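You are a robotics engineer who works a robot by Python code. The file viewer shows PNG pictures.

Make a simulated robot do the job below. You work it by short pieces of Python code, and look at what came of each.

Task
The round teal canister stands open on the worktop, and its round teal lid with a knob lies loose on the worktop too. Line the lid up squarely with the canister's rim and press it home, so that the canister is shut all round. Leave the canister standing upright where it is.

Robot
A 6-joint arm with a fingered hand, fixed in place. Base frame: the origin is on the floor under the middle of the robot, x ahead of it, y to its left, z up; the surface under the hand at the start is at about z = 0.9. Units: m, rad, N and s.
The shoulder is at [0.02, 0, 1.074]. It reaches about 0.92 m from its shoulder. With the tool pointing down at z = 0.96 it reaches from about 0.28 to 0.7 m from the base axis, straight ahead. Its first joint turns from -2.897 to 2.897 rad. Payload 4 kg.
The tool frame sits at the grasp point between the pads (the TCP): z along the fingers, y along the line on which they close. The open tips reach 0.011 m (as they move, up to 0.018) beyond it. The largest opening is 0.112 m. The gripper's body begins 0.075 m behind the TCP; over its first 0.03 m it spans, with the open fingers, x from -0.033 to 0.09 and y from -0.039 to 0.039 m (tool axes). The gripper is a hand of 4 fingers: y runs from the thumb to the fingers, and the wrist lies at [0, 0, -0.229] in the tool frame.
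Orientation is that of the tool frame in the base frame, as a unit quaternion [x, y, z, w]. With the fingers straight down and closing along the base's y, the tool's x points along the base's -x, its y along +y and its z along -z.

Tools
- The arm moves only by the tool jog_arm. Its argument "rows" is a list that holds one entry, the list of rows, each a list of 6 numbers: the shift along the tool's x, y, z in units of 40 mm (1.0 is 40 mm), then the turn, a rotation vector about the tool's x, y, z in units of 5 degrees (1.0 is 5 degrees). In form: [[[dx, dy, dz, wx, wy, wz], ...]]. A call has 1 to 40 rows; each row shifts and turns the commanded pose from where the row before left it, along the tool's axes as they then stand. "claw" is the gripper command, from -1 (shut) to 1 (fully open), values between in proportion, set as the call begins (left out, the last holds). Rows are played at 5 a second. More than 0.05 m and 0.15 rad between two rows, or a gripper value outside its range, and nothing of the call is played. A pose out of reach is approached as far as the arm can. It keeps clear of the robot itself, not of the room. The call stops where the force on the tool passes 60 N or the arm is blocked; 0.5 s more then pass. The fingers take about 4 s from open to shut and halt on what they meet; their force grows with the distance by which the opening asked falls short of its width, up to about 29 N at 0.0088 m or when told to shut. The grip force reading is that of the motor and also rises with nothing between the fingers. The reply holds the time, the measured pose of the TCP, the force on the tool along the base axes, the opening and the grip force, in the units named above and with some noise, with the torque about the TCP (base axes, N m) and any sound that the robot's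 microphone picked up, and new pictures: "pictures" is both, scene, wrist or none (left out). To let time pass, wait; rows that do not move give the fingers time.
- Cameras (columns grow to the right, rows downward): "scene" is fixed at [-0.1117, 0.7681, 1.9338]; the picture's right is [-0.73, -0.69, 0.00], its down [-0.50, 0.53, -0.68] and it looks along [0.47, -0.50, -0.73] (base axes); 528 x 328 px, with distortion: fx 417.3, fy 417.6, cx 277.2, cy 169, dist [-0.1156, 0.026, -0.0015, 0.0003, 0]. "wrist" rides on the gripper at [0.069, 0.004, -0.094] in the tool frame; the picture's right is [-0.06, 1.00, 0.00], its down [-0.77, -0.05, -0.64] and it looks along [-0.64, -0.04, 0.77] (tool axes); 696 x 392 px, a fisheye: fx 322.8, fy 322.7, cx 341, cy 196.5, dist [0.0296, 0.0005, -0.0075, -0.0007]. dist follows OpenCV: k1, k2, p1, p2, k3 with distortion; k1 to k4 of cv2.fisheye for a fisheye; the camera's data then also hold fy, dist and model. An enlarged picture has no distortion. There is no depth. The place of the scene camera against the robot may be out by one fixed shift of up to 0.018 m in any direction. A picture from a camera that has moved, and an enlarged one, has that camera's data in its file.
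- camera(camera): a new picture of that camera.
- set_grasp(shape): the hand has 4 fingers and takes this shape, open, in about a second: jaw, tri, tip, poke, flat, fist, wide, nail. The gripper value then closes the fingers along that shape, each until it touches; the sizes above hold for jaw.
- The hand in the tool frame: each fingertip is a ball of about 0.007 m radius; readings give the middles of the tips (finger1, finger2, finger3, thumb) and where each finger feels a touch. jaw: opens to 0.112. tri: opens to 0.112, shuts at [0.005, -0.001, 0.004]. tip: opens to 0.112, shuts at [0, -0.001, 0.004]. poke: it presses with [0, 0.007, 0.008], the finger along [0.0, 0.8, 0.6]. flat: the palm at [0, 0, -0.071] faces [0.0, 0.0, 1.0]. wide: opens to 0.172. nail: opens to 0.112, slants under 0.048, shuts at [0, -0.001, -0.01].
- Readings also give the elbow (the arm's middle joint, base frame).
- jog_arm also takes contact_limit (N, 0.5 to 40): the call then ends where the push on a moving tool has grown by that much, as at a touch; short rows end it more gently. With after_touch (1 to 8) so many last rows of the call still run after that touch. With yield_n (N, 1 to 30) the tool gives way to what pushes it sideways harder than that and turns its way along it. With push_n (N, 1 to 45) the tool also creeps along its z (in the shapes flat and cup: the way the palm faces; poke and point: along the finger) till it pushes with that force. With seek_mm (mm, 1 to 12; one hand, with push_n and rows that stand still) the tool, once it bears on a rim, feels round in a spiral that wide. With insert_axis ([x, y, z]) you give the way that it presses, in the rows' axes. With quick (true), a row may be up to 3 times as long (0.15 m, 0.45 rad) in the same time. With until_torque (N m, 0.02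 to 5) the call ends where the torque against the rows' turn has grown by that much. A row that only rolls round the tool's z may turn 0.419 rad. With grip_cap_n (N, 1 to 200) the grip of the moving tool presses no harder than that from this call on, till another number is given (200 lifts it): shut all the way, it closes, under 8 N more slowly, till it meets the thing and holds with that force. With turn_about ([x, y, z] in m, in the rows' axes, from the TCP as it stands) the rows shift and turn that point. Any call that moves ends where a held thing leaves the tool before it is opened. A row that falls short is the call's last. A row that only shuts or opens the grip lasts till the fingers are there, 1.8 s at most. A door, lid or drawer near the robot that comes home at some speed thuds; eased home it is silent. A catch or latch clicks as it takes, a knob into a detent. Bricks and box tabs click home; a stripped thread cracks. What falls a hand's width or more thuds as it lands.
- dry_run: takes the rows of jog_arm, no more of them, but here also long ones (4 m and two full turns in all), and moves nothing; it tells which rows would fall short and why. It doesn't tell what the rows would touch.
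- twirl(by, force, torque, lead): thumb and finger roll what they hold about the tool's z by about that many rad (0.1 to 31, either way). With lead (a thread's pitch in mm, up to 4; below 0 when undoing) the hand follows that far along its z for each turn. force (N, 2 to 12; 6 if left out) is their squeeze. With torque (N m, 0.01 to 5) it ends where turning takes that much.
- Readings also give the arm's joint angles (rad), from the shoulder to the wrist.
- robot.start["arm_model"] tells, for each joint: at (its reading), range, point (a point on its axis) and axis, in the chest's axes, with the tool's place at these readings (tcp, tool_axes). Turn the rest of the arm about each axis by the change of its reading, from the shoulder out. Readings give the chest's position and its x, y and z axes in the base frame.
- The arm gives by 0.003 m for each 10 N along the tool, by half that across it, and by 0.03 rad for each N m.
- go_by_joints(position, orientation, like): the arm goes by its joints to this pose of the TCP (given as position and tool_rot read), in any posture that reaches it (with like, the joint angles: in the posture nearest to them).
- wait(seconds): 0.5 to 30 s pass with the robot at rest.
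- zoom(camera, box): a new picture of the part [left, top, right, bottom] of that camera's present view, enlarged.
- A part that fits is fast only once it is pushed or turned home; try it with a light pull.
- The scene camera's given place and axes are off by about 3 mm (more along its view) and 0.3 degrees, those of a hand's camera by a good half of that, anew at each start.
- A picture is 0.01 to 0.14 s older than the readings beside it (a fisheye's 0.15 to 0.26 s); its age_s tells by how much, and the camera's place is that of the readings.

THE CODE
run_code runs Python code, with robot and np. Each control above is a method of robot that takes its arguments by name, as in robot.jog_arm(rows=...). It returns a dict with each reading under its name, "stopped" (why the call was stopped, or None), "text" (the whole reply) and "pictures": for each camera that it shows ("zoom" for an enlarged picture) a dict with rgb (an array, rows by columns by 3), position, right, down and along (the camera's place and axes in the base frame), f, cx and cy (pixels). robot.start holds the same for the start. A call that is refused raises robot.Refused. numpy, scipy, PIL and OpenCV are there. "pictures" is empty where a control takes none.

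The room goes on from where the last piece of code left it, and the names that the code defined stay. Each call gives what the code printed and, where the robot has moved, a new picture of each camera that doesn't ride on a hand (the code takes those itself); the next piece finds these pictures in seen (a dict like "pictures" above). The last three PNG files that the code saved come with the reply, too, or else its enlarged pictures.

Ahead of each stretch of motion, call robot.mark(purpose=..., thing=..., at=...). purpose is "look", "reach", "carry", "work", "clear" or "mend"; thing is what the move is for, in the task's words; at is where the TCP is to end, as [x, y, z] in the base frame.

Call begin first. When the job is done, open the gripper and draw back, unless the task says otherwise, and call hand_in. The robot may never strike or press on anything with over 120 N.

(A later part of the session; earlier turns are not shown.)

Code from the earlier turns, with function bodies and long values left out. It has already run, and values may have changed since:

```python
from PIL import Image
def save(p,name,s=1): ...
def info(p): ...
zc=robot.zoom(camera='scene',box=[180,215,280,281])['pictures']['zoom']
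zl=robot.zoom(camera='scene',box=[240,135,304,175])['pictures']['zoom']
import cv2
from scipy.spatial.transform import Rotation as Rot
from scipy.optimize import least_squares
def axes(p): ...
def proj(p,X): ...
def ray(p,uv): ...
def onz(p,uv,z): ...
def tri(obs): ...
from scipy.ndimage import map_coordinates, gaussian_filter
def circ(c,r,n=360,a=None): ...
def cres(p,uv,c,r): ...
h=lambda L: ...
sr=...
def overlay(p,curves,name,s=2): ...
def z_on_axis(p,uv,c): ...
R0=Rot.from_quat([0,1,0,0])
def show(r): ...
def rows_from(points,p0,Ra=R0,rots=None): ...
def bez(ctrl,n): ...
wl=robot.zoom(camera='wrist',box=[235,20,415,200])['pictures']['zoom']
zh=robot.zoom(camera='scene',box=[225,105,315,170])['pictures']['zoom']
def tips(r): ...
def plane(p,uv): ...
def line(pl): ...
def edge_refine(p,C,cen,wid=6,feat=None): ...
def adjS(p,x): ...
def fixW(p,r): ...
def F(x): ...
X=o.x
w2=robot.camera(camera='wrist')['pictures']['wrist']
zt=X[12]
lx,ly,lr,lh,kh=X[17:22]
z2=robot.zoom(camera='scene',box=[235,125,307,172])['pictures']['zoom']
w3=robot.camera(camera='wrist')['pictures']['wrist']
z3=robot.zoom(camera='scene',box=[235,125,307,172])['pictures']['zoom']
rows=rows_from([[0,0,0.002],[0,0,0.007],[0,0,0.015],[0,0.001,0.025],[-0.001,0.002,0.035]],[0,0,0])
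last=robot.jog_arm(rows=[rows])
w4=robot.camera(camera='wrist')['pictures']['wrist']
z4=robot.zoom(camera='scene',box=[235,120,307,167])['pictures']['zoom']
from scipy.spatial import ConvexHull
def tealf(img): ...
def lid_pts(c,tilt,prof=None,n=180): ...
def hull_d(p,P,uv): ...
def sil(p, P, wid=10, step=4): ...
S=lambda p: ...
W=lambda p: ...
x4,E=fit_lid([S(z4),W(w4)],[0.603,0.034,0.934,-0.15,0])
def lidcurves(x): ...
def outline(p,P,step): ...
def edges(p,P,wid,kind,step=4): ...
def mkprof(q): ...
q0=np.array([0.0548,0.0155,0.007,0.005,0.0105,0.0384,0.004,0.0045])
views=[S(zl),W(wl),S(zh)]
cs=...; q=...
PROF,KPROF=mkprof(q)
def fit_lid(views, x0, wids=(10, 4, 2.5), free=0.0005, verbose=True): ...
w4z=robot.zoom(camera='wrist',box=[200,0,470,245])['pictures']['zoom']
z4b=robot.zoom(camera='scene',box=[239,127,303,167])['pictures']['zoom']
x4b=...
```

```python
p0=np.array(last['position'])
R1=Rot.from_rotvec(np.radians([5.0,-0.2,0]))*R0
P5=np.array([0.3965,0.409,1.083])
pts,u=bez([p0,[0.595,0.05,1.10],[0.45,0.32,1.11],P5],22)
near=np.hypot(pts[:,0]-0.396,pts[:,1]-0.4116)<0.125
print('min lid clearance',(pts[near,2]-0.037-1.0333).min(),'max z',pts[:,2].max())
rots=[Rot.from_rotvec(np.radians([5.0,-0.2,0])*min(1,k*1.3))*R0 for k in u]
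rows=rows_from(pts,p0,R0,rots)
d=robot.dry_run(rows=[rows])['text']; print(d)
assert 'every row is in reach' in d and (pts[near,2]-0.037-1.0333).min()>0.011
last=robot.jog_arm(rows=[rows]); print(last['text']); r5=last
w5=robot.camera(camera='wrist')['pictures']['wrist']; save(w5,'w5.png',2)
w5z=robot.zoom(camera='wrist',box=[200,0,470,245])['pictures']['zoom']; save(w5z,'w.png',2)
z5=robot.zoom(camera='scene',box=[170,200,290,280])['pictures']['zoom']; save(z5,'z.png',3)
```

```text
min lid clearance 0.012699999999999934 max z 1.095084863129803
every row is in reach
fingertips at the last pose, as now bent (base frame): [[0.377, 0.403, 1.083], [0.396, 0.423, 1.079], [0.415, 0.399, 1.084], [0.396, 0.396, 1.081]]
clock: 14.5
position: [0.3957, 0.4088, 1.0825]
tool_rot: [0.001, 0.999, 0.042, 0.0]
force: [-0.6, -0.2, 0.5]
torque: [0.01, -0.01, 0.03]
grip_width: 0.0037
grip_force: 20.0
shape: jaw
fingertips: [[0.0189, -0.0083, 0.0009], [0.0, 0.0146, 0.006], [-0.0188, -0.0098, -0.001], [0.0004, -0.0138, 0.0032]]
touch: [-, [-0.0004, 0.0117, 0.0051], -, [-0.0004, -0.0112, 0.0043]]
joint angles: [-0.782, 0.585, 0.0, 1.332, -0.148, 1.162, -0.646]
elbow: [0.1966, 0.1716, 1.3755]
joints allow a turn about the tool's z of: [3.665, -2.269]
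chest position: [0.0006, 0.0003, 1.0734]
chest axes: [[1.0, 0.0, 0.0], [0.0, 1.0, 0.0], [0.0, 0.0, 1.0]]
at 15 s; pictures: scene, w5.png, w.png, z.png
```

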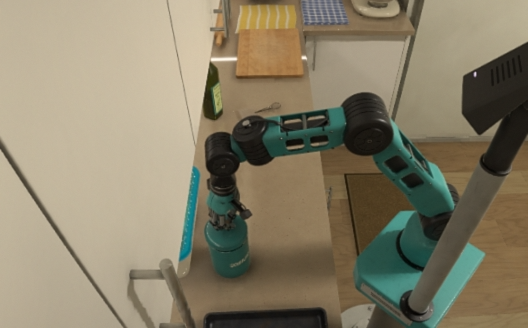

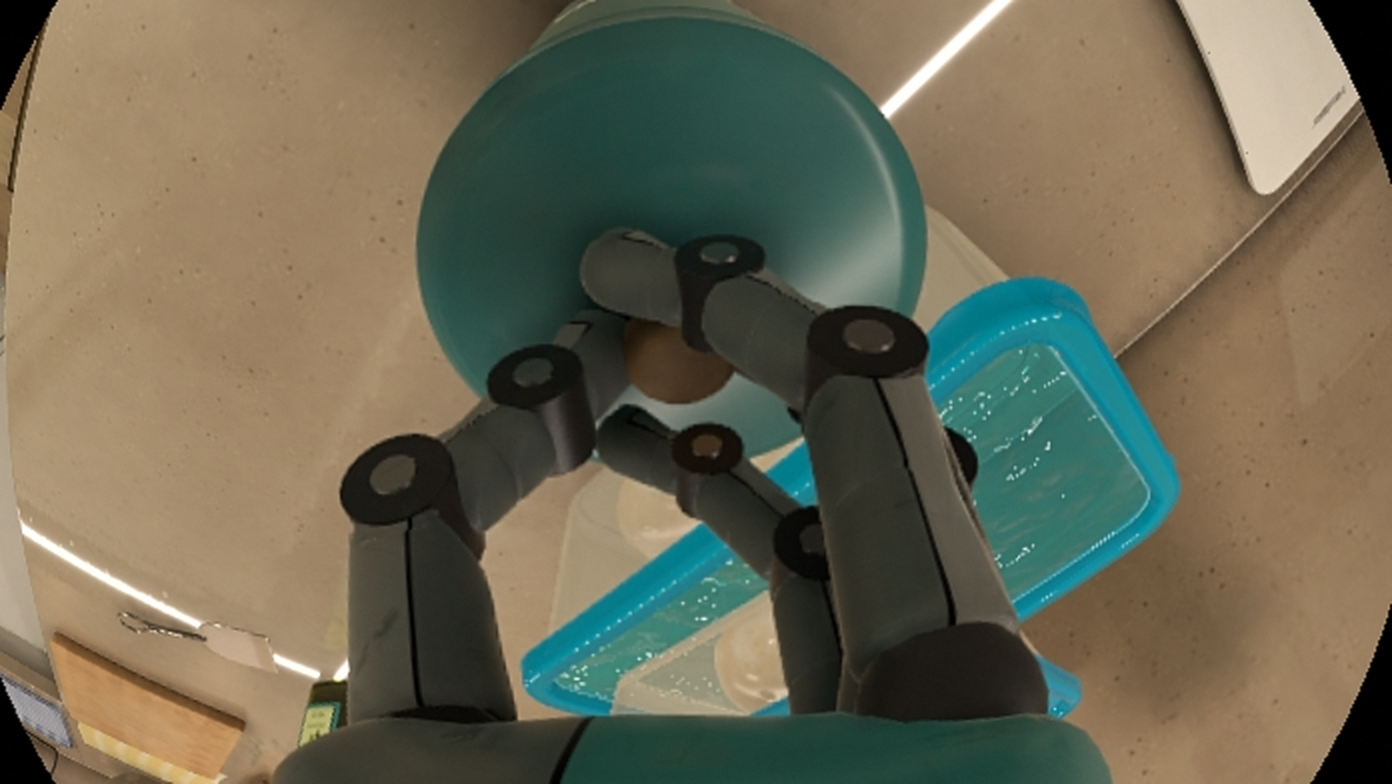

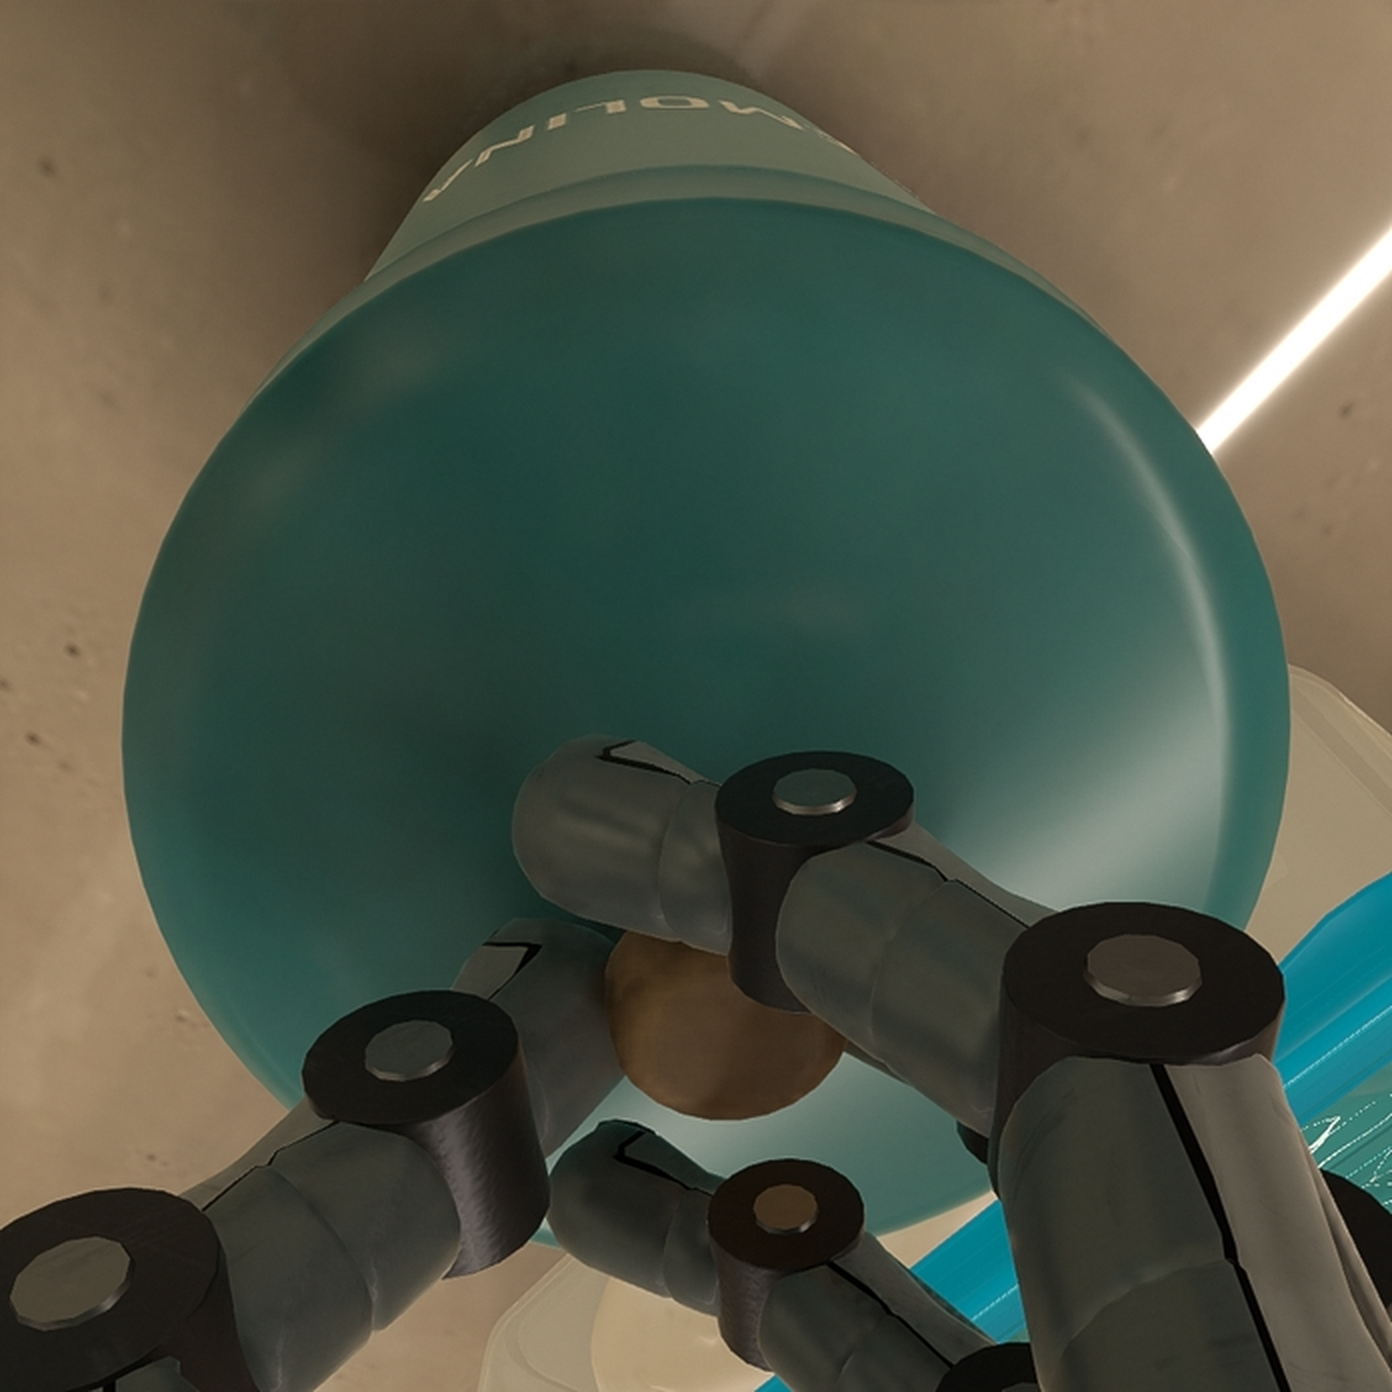

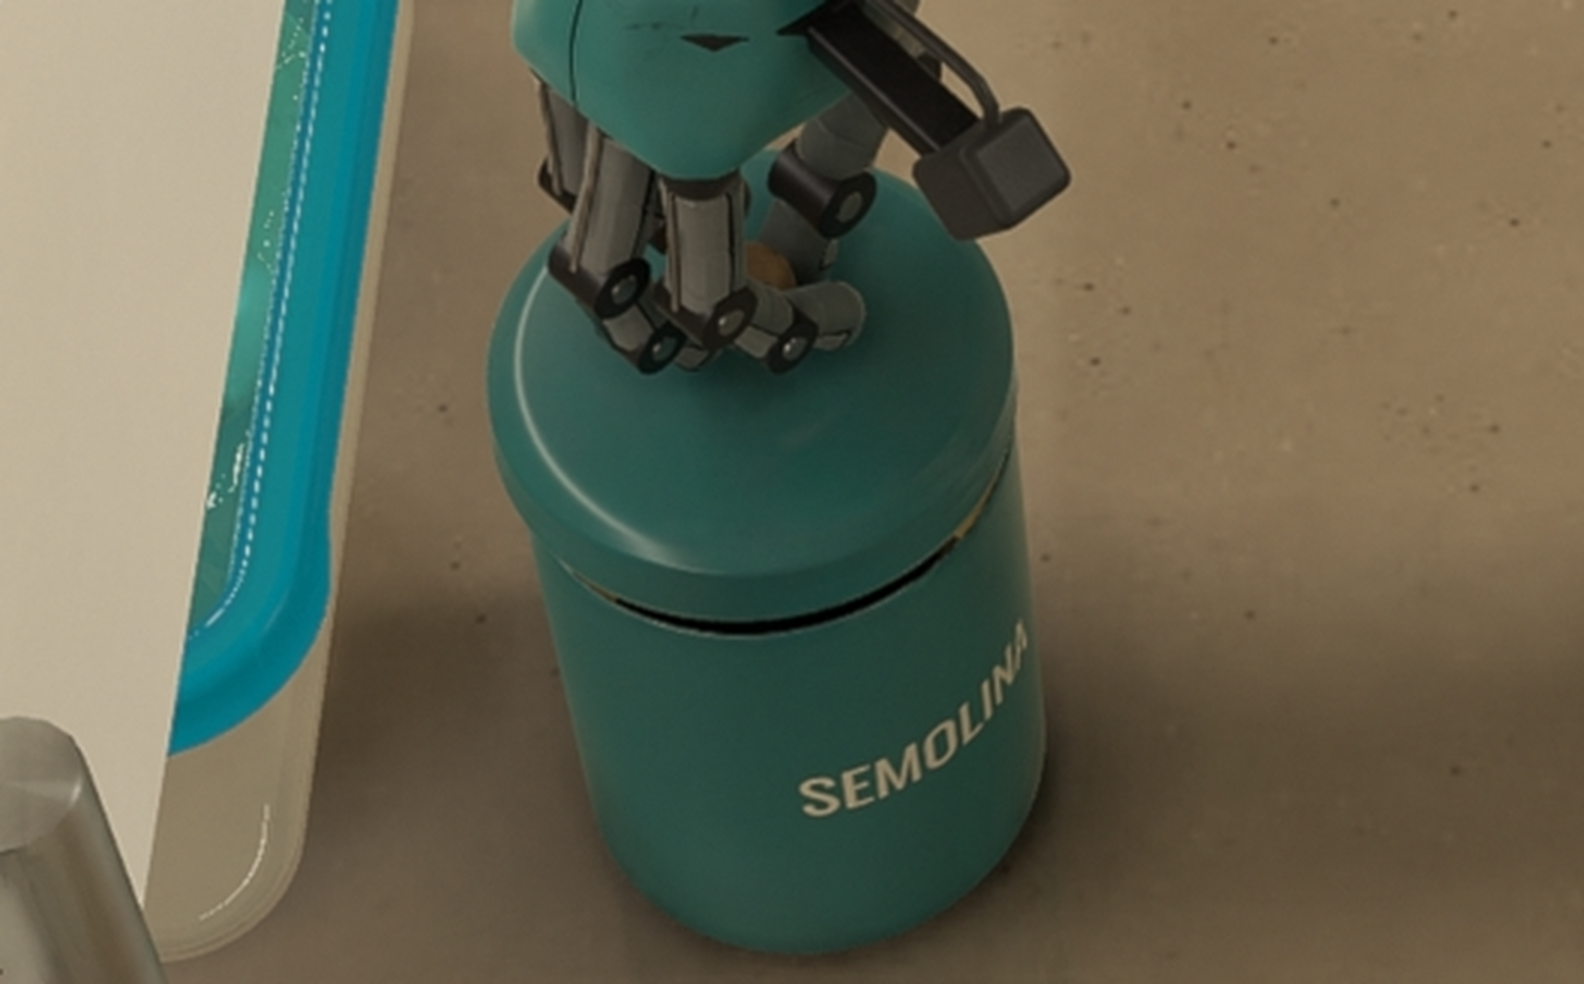

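```python
z5b=robot.zoom(camera='scene',box=[176,210,284,278])['pictures']['zoom']
xg=np.array([0.396,0.4125,1.045,0.03,0])
for v in ([W(w5z)],[S(z5b)],[S(z5b),W(w5z)]): x5,E5=fit_lid(v,xg,wids=(8,3,2))
def can_pts(c,r=0.0524,z0=None,z1=None): return np.vstack([circ([c[0],c[1],zt if z0 is None else z0],r,180),circ([c[0],c[1],X[15] if z1 is None else z1],r,180)])
def ov2(p,curves,pts,name,s=2):
    overlay(p,curves,name,s); im=np.array(Image.open(name))
    for e in pts:
        for u in (np.array(e).reshape(-1,2)+.5)*s-.5: cv2.circle(im,(int(round(u[0])),int(round(u[1]))),1,(255,255,0),-1)
    Image.fromarray(im).save(name)
ov2(S(z5b),lidcurves(x5)+[can_pts(X[13:15])],E5[0],'z.png',3)
ov2(W(w5z),lidcurves(np.r_[x5[:3]+x5[5:8],x5[3:5]])+[can_pts(X[13:15])],E5[1],'w.png')
w5t=robot.zoom(camera='wrist',box=[240,0,420,30])['pictures']['zoom']; save(w5t,'wt.png',2); print(info(w5t))
```

```text
lid [0.3951 0.4116 1.0457] tilt [2.1669 0.2046] off [] rms px 0.3429631756081224 [(155, 7)]
lid [0.3963 0.413  1.0431] tilt [1.8767 0.1839] off [] rms px 0.4558964859831864 [(55, 3)]
lid [0.3952 0.4137 1.0448] tilt [2.1747 0.1865] off [-0.0002 -0.0021  0.001 ] rms px 0.41553809011172554 [(58, 2), (153, 7)]
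{'position': array([0.326 , 0.4046, 1.1771]), 'right': array([0.0677, 0.9941, 0.0846]), 'down': array([ 0.7641, -0.1061,  0.6362]), 'along': array([ 0.6414,  0.0215, -0.7669]), 'f': 1072.1, 'cx': 392.7, 'cy': 1031.4, 'age_s': 0.228, 'rgb': (696, 696, 3)}
at 15 s; pictures: z.png, w.png, wt.png
```

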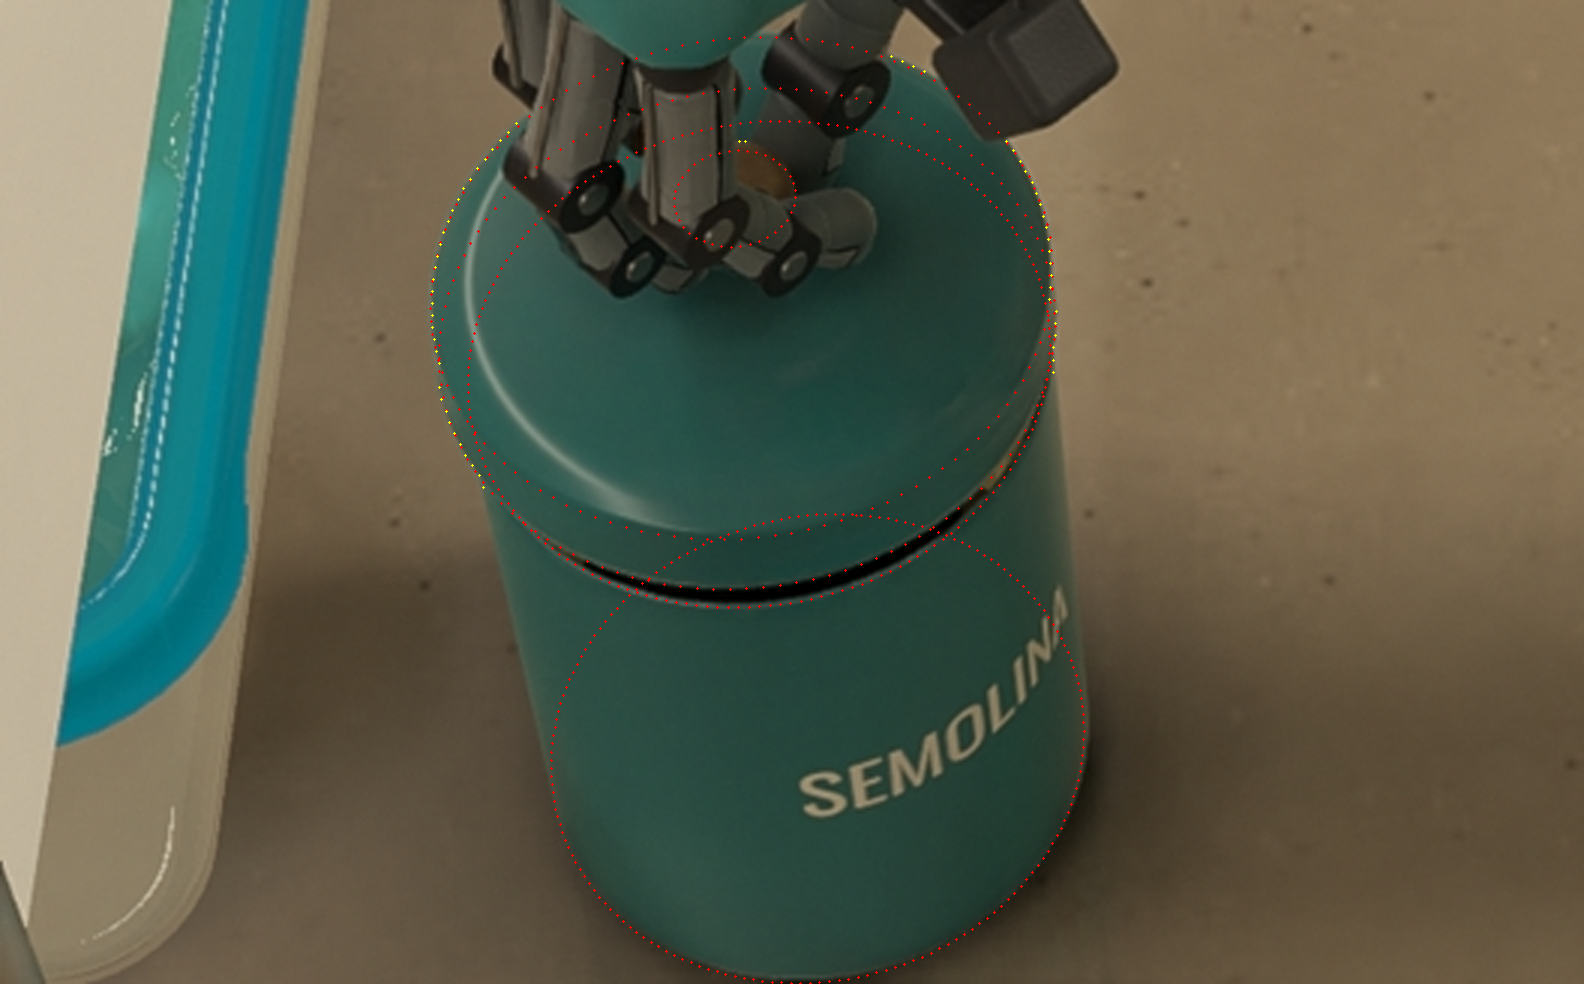

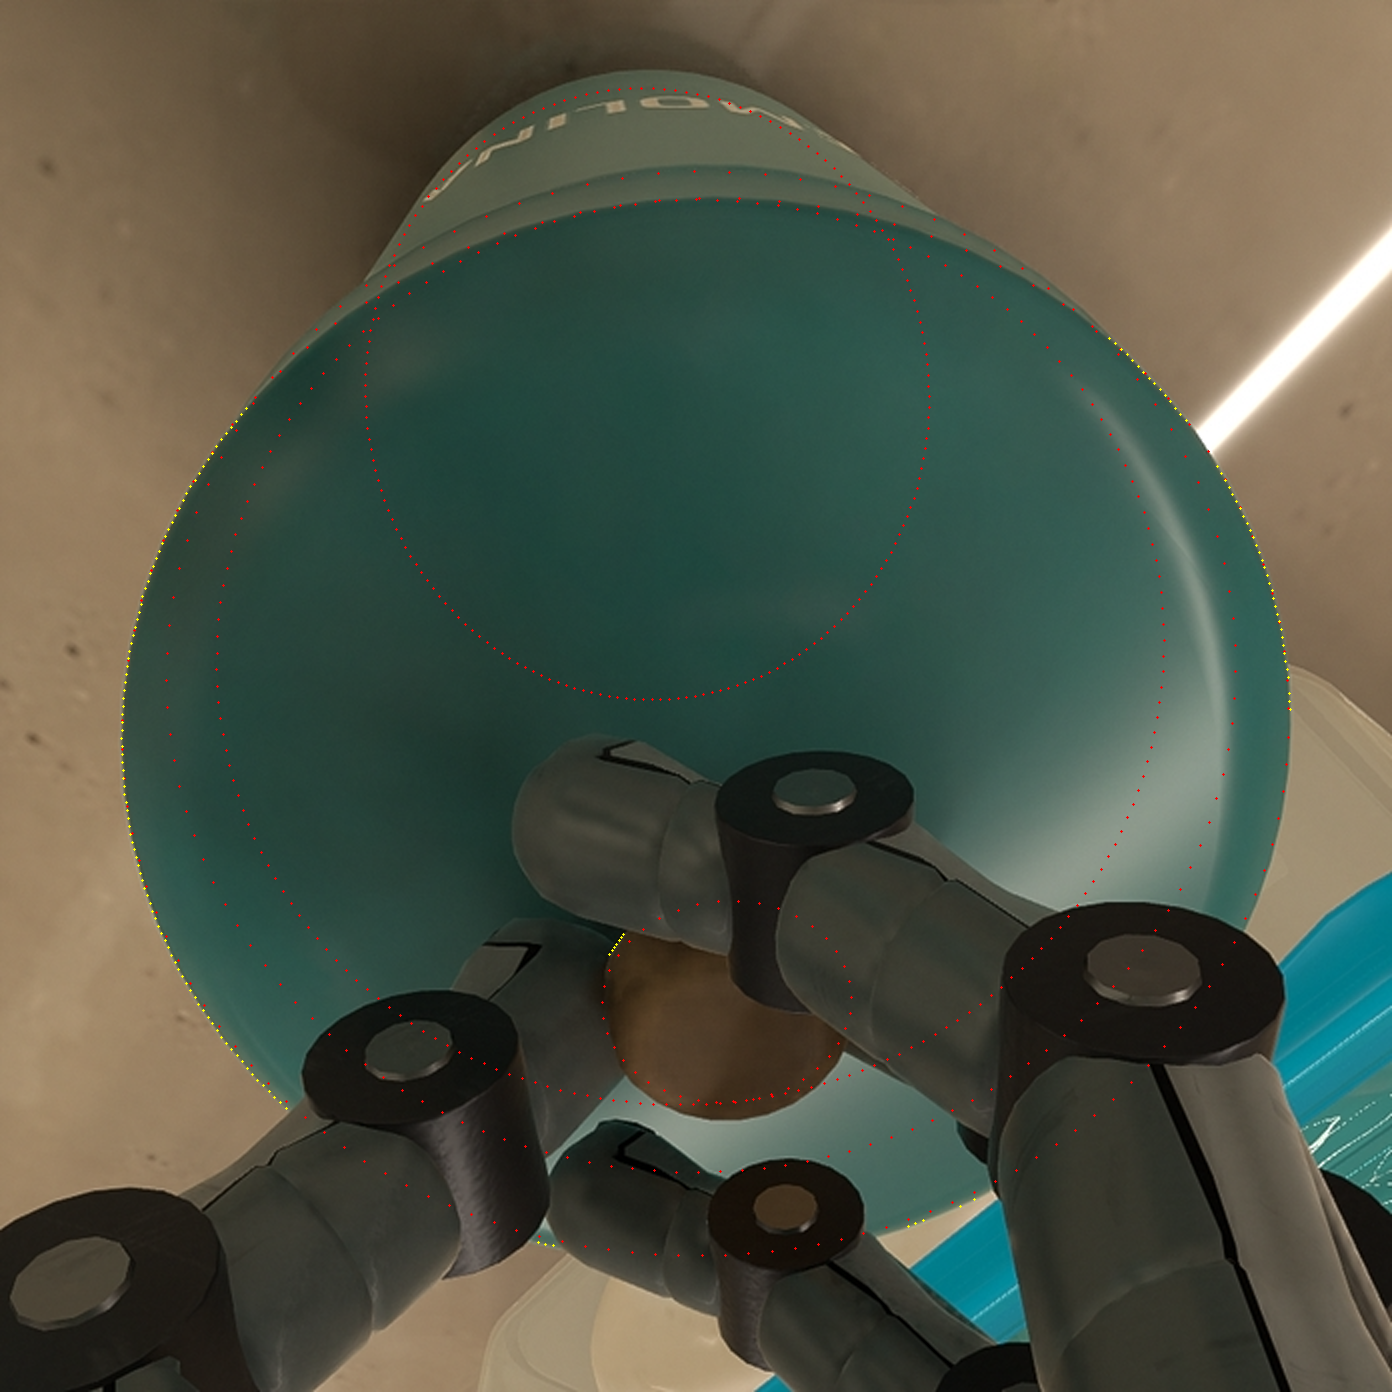

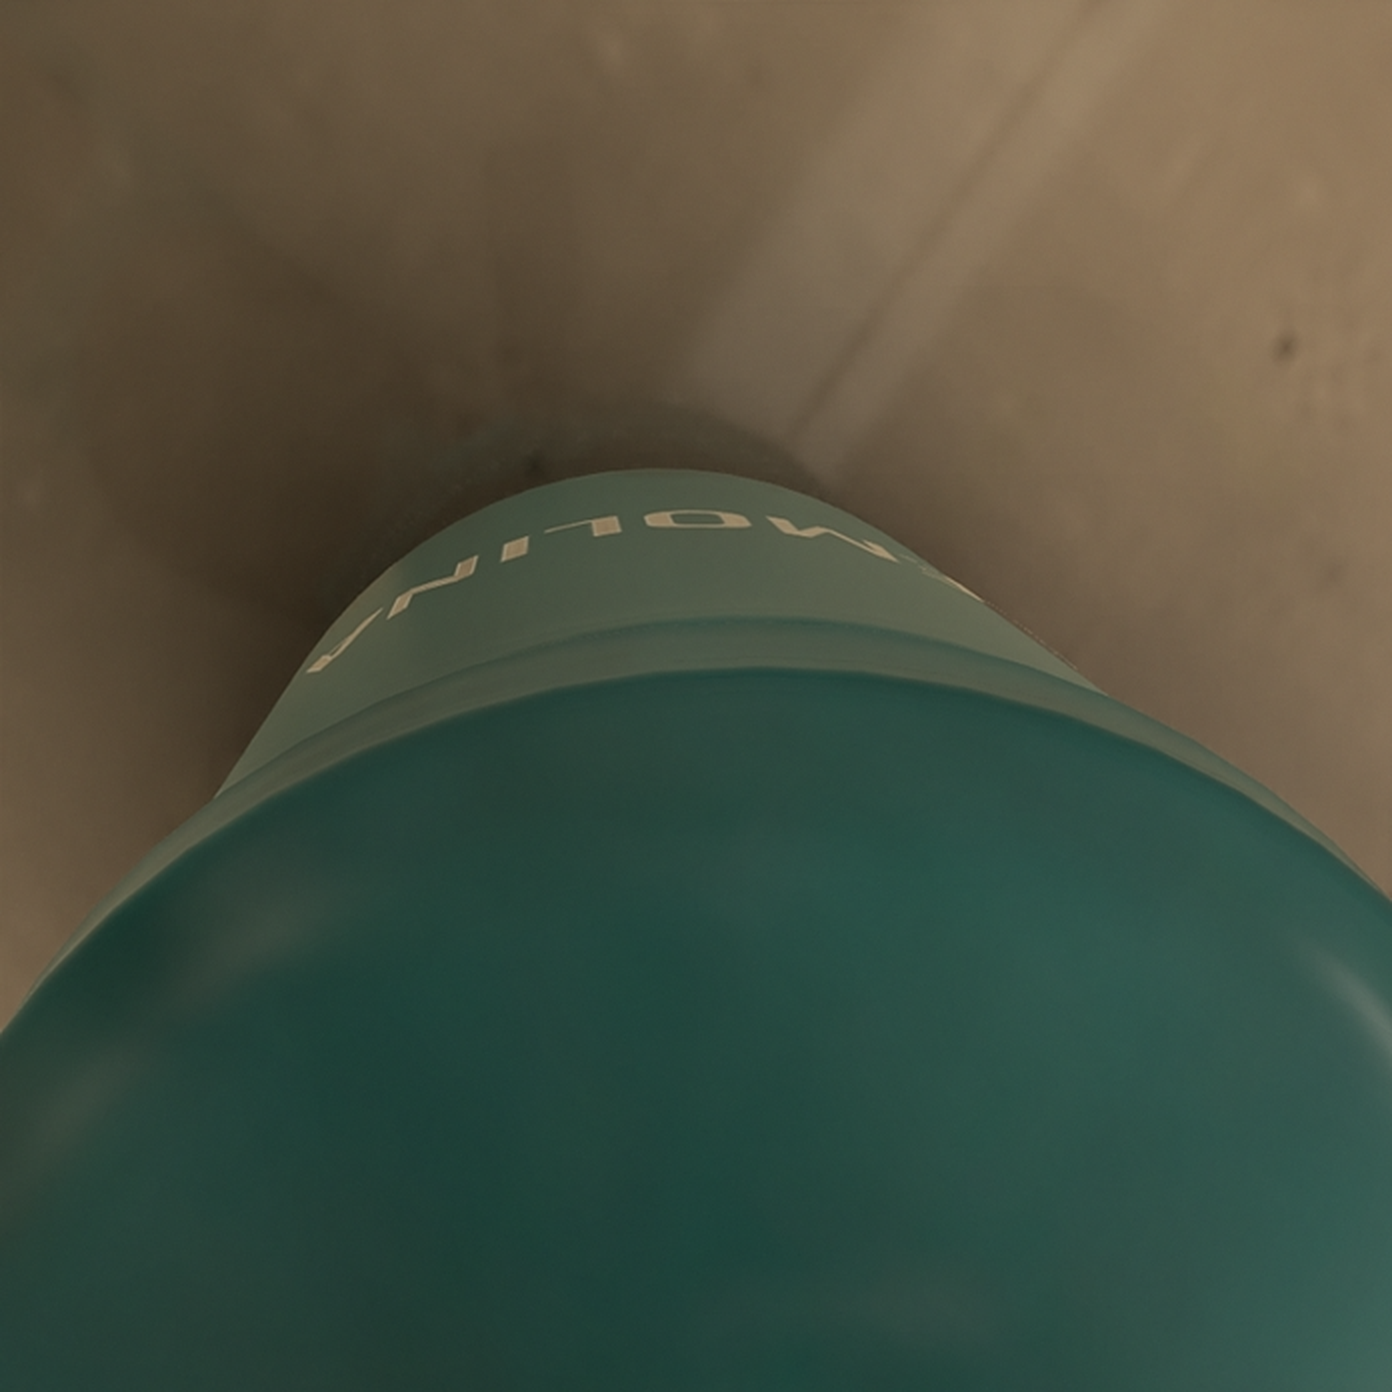

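```python
def can_edges(p,c,xl,wid):
    img=np.asarray(p['rgb']).astype(float); T=gaussian_filter(tealf(img),0.8)
    Q,N=outline(p,can_pts(c),3); keep=hull_d(p,lid_pts(xl[:3],xl[3:5]),Q)>4; out=[]; t=np.arange(-wid,wid+.01,.25)
    for q_,n in zip(Q[keep],N[keep]):
        L=q_+t[:,None]*n; v=map_coordinates(T,[L[:,1],L[:,0]],order=1,mode='nearest'); g=-np.gradient(gaussian_filter(v,3)); i=np.argmax(g)
        if 0<i<len(t)-1: out.append(L[i])
    return np.array(out)
def fit_can(p,xl,c=(0.394,0.4116)):
    for wd in(8,4):
        e=can_edges(p,c,xl,wd); o=least_squares(lambda c:hull_d(p,can_pts(c),e),c,x_scale=0.001,loss='soft_l1'); c=o.x
    print('can',c,np.std(o.fun),len(e),' lid-can',xl[:2]-c); return c,e
xw,_=fit_lid([W(w5z)],x5,wids=(8,3,2)); cw,e=fit_can(W(w5z),xw)
man=h([(219,793),(260,727),(300,664),(330,625),(370,582),(430,536),(500,499),(570,476),(650,467),(730,474),(800,493),(870,523),(950,573),(1030,633),(1103,690)])
o=least_squares(lambda c:hull_d(W(w5t),can_pts(c),man),cw,x_scale=0.001); print('manual',o.x,o.fun)
o=least_squares(lambda c:hull_d(W(w5t),can_pts(c,c[2]),man),[*cw,0.0524],x_scale=0.001); print('manual r',o.x,o.fun)
rr=robot.zoom(camera='wrist',box=[200,0,470,245]); print(rr['text']); w6z=rr['pictures']['zoom']
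xw2,_=fit_lid([W(w6z)],xw,wids=(8,3,2)); cw2,e=fit_can(W(w6z),xw2)
ov2(W(w6z),lidcurves(xw2)+[can_pts(cw2)],[e],'w.png')
```

```text
lid [0.3944 0.4113 1.0462] tilt [3.4243 0.5046] off [] rms px 0.482085106914134 [(96, 0)]
can [0.3935 0.413 ] 0.5533918499054148 104  lid-can [ 0.0009 -0.0018]
manual [0.3934 0.413 ] [ 0.1849  0.9054  1.2306  0.4974  0.2418 -0.6237 -1.0157 -0.7628 -0.9762
 -1.1964 -1.0141  0.5707  2.5835  1.3288 -0.7327]
manual r [0.3948 0.4131 0.0536] [-0.8184  0.0324  0.5403  0.1711  0.4179  0.004  -0.0706  0.3517  0.0777
 -0.4588 -0.7     0.3414  1.9373  0.5518 -1.6307]
2.14 times; it has an f, cx and cy of its own
lid [0.3951 0.4116 1.0458] tilt [2.1842 0.1349] off [] rms px 0.334520420606022 [(152, 7)]
can [0.3935 0.413 ] 0.6692517107660865 113  lid-can [ 0.0016 -0.0013]
at 15 s; pictures: w.png
```

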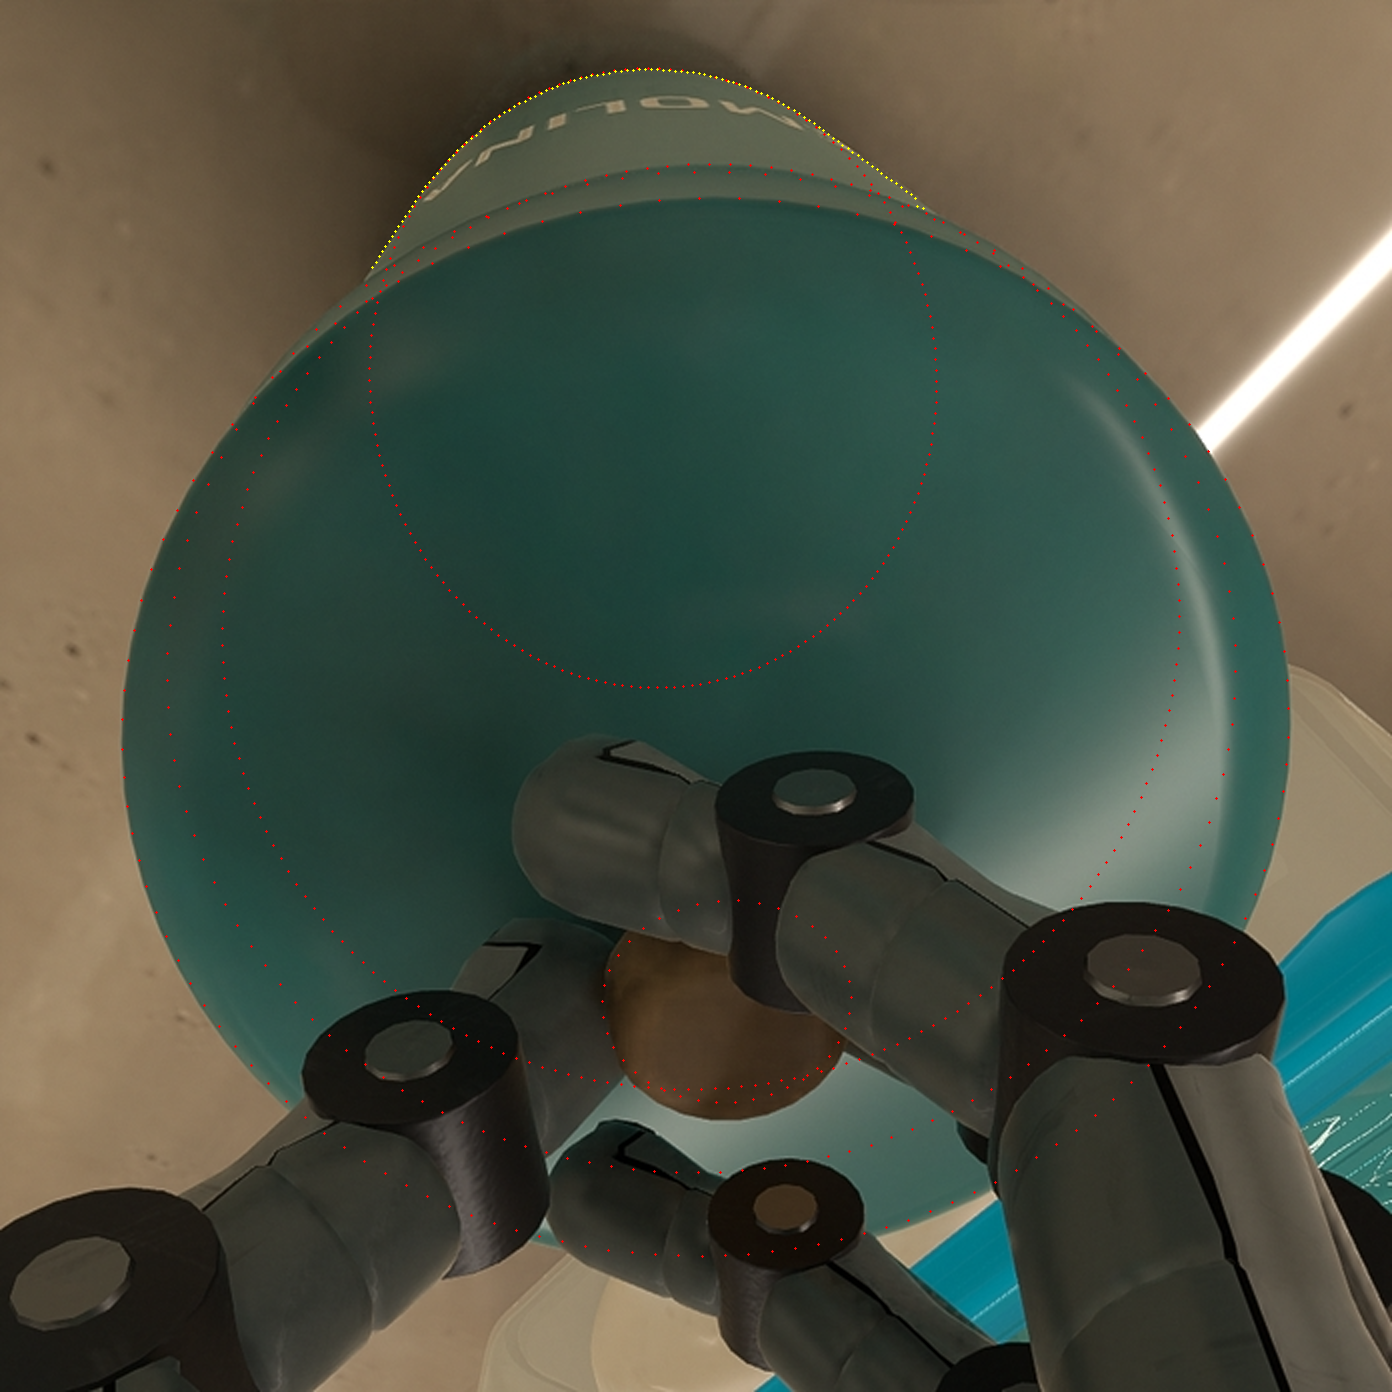

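```python
p0=np.array(last['position']); off=np.array([-0.0006,0.0030,-0.0368]); L0=p0+off
robot.mark(purpose='carry',thing='round teal lid onto the canister',at=[0.3944,0.411,1.068])
dz=[0.002,0.005,0.0075,0.009,0.0105,0.012]+list(np.arange(0.0135,0.0275,0.0015))
fr=[0.4,0.8]+[1]*(len(dz)-2)
dR=[Rot.from_rotvec(np.radians([-2.1,-0.15,0])*k) for k in fr]
pts=[L0+np.array([-0.0013*k,0.0007*k,-d])-r.apply(off) for k,d,r in zip(fr,dz,dR)]
rows=rows_from(pts,p0,R1,[r*R1 for r in dR]); R2=dR[-1]*R1
last=robot.jog_arm(rows=[rows],contact_limit=4); print(last['text']); r7=last
def look(xg):
    wz=robot.zoom(camera='wrist',box=[200,0,470,245])['pictures']['zoom']
    sz=robot.zoom(camera='scene',box=[176,212,284,280])['pictures']['zoom']
    xw,E=fit_lid([W(wz)],xg,wids=(16,10,5,3,2)); cw,e=fit_can(W(wz),xw)
    xs,Es=fit_lid([S(sz),W(wz)],xw,wids=(8,5,3,2))
    ov2(W(wz),lidcurves(xw)+[can_pts(cw)],[e],'w.png'); save(sz,'z.png',3)
    return wz,sz,xw,xs
w7,z7,xw7,xs7=look(np.r_[np.array(last['position'])+dR[-1].apply(off),0,0])
```

```text
clock: 16.5
position: [0.3935, 0.4104, 1.0743]
tool_rot: [-0.001, 1.0, 0.026, 0.003]
force: [1.2, 0.1, 1.7]
torque: [-0.08, -0.03, -0.02]
grip_width: 0.0034
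grip_force: 19.8
shape: jaw
fingertips: [[0.0189, -0.0083, 0.0009], [0.0, 0.0146, 0.006], [-0.0188, -0.0098, -0.001], [0.0004, -0.0138, 0.0032]]
touch: [-, [0.0002, 0.0119, 0.0047], -, [-0.0011, -0.0112, 0.005]]
joint angles: [-0.808, 0.602, 0.0, 1.328, -0.077, 1.169, -0.691]
elbow: [0.1933, 0.1787, 1.3713]
joints allow a turn about the tool's z of: [3.665, -2.269]
chest position: [0.0006, 0.0003, 1.0734]
chest axes: [[1.0, 0.0, 0.0], [0.0, 1.0, 0.0], [0.0, 0.0, 1.0]]
stopped in row 8: the force on the tool changed by as much as was asked; the commanded pose now lies on the row's line, as far along as the tool got
lid [0.3936 0.4132 1.0359] tilt [ 0.3448 -0.6896] off [] rms px 0.35976808756401607 [(162, 8)]
can [0.3944 0.4122] 0.8129601646907563 97  lid-can [-0.0007  0.001 ]
lid [0.3939 0.4138 1.0349] tilt [ 0.3228 -0.6945] off [-0.0003 -0.0006  0.001 ] rms px 0.36854674034291923 [(49, 3), (162, 8)]
at 17 s; pictures: scene, w.png, z.png
```

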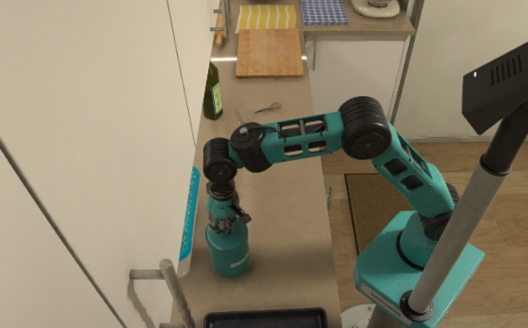

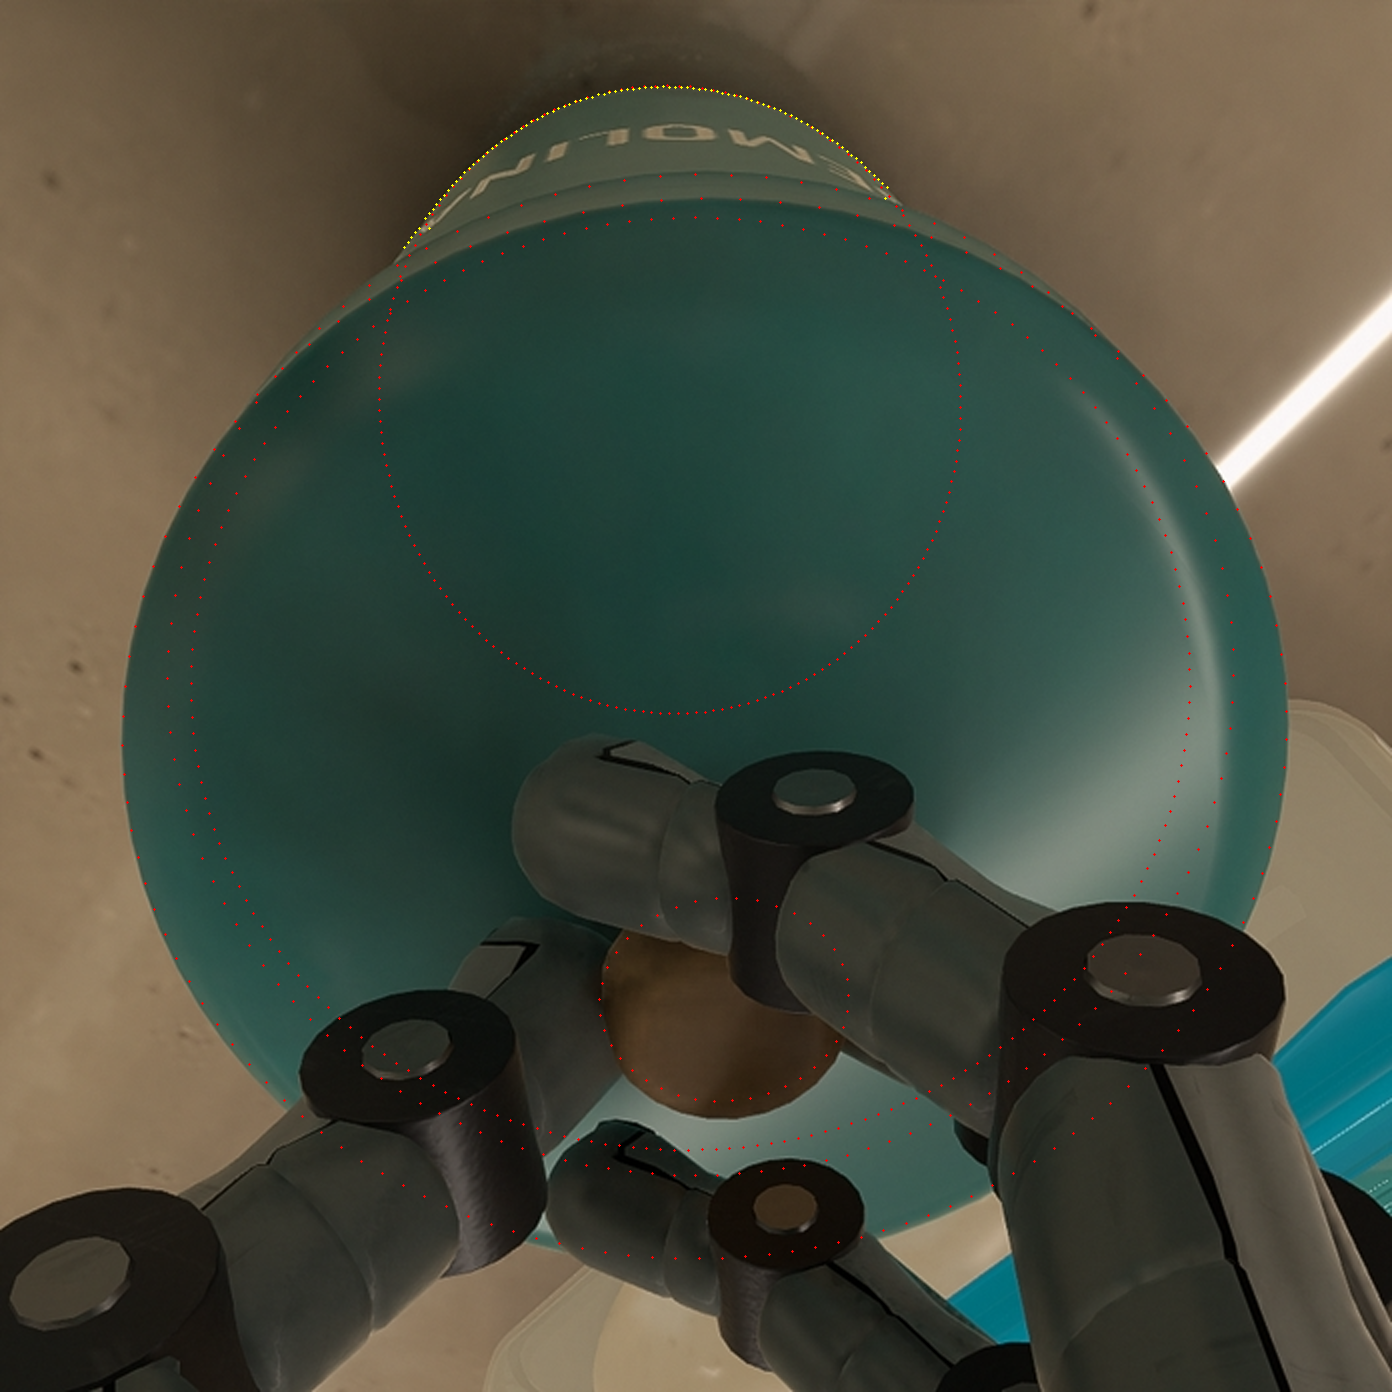

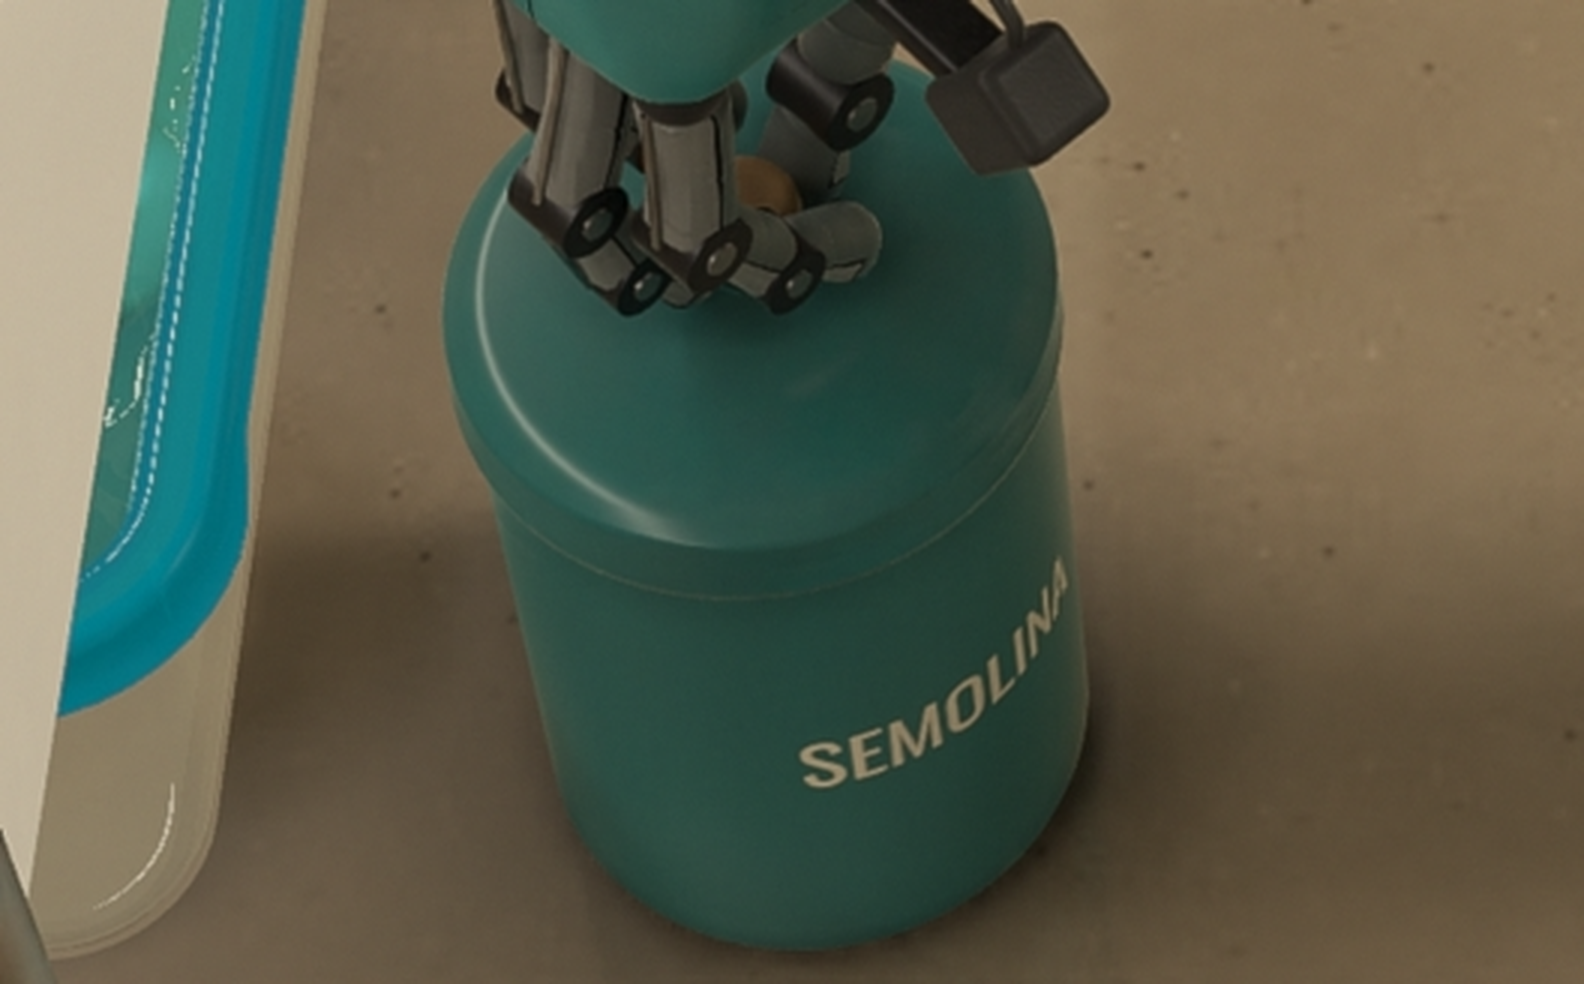

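```python
for nm,p,uv in(('scene',S(zc),sr),):
    o=least_squares(lambda x:cres(p,uv,[x[0],x[1],X[15]],x[2]),[0.396,0.41,0.0524],x_scale=.001); print(nm,o.x); cr_=o.x
# subpixel: bright rim ridge
img=gaussian_filter(np.asarray(zc['rgb']).astype(float)[...,1],0.5)
Q,N=outline(S(zc),circ([*cr_[:2],X[15]],cr_[2]),3); t=np.arange(-3,3.01,.125); e=[]
for q_,n in zip(Q,N):
    L=q_+t[:,None]*n; v=map_coordinates(img,[L[:,1],L[:,0]],order=3); e.append(L[np.argmax(np.gradient(v))])
e=np.array(e); o=least_squares(lambda x:cres(S(zc),e,[x[0],x[1],X[15]],x[2])*3000,cr_,x_scale=.001,loss='soft_l1'); print('rim inner edge',o.x,np.std(o.fun)/3); cS=o.x[:2]
def scene_lid(p,x,z):
    o_=S(p)['position']; d=x[:3]-o_; return (o_+d*(z-o_[2])/d[2])
print('lid at rim height',scene_lid(z7,xs7,X[15]),scene_lid(z7,xs7,X[15])[:2]-cS)
# has the canister moved? compare the lettering between the zooms
def rewarp(p,ref):
    s=ref['f']/p['f']; M=np.array([[s,0,ref['cx']-s*p['cx']],[0,s,ref['cy']-s*p['cy']]])
    return cv2.warpAffine(np.asarray(p['rgb']).astype(np.float32),M,(528,328),flags=cv2.INTER_CUBIC)
def can_shift(p):
    A=rewarp(zc,zc)[215:270,255:345,0]; B=rewarp(p,zc)[215:270,255:345,0]
    M=np.eye(2,3,dtype=np.float32); cc,M=cv2.findTransformECC(A.copy(),B.copy(),M,cv2.MOTION_TRANSLATION); return cc,M[:,2]*1.15/zc['f']*1000
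print('canister shift mm (picture right, down)',can_shift(z5b),can_shift(z7))
```

```text
scene [0.396  0.4116 0.0524]
rim inner edge [0.3963 0.4118 0.0517] 0.1319416566366766
lid at rim height [0.3948 0.4132 1.0333] [-0.0015  0.0014]
canister shift mm (picture right, down) (0.9952083151447193, array([ 0.0229, -0.0623], dtype=float32)) (0.9938472883364609, array([ 0.0517, -0.0499], dtype=float32))
at 17 s; pictures: none, as the robot has not moved
```

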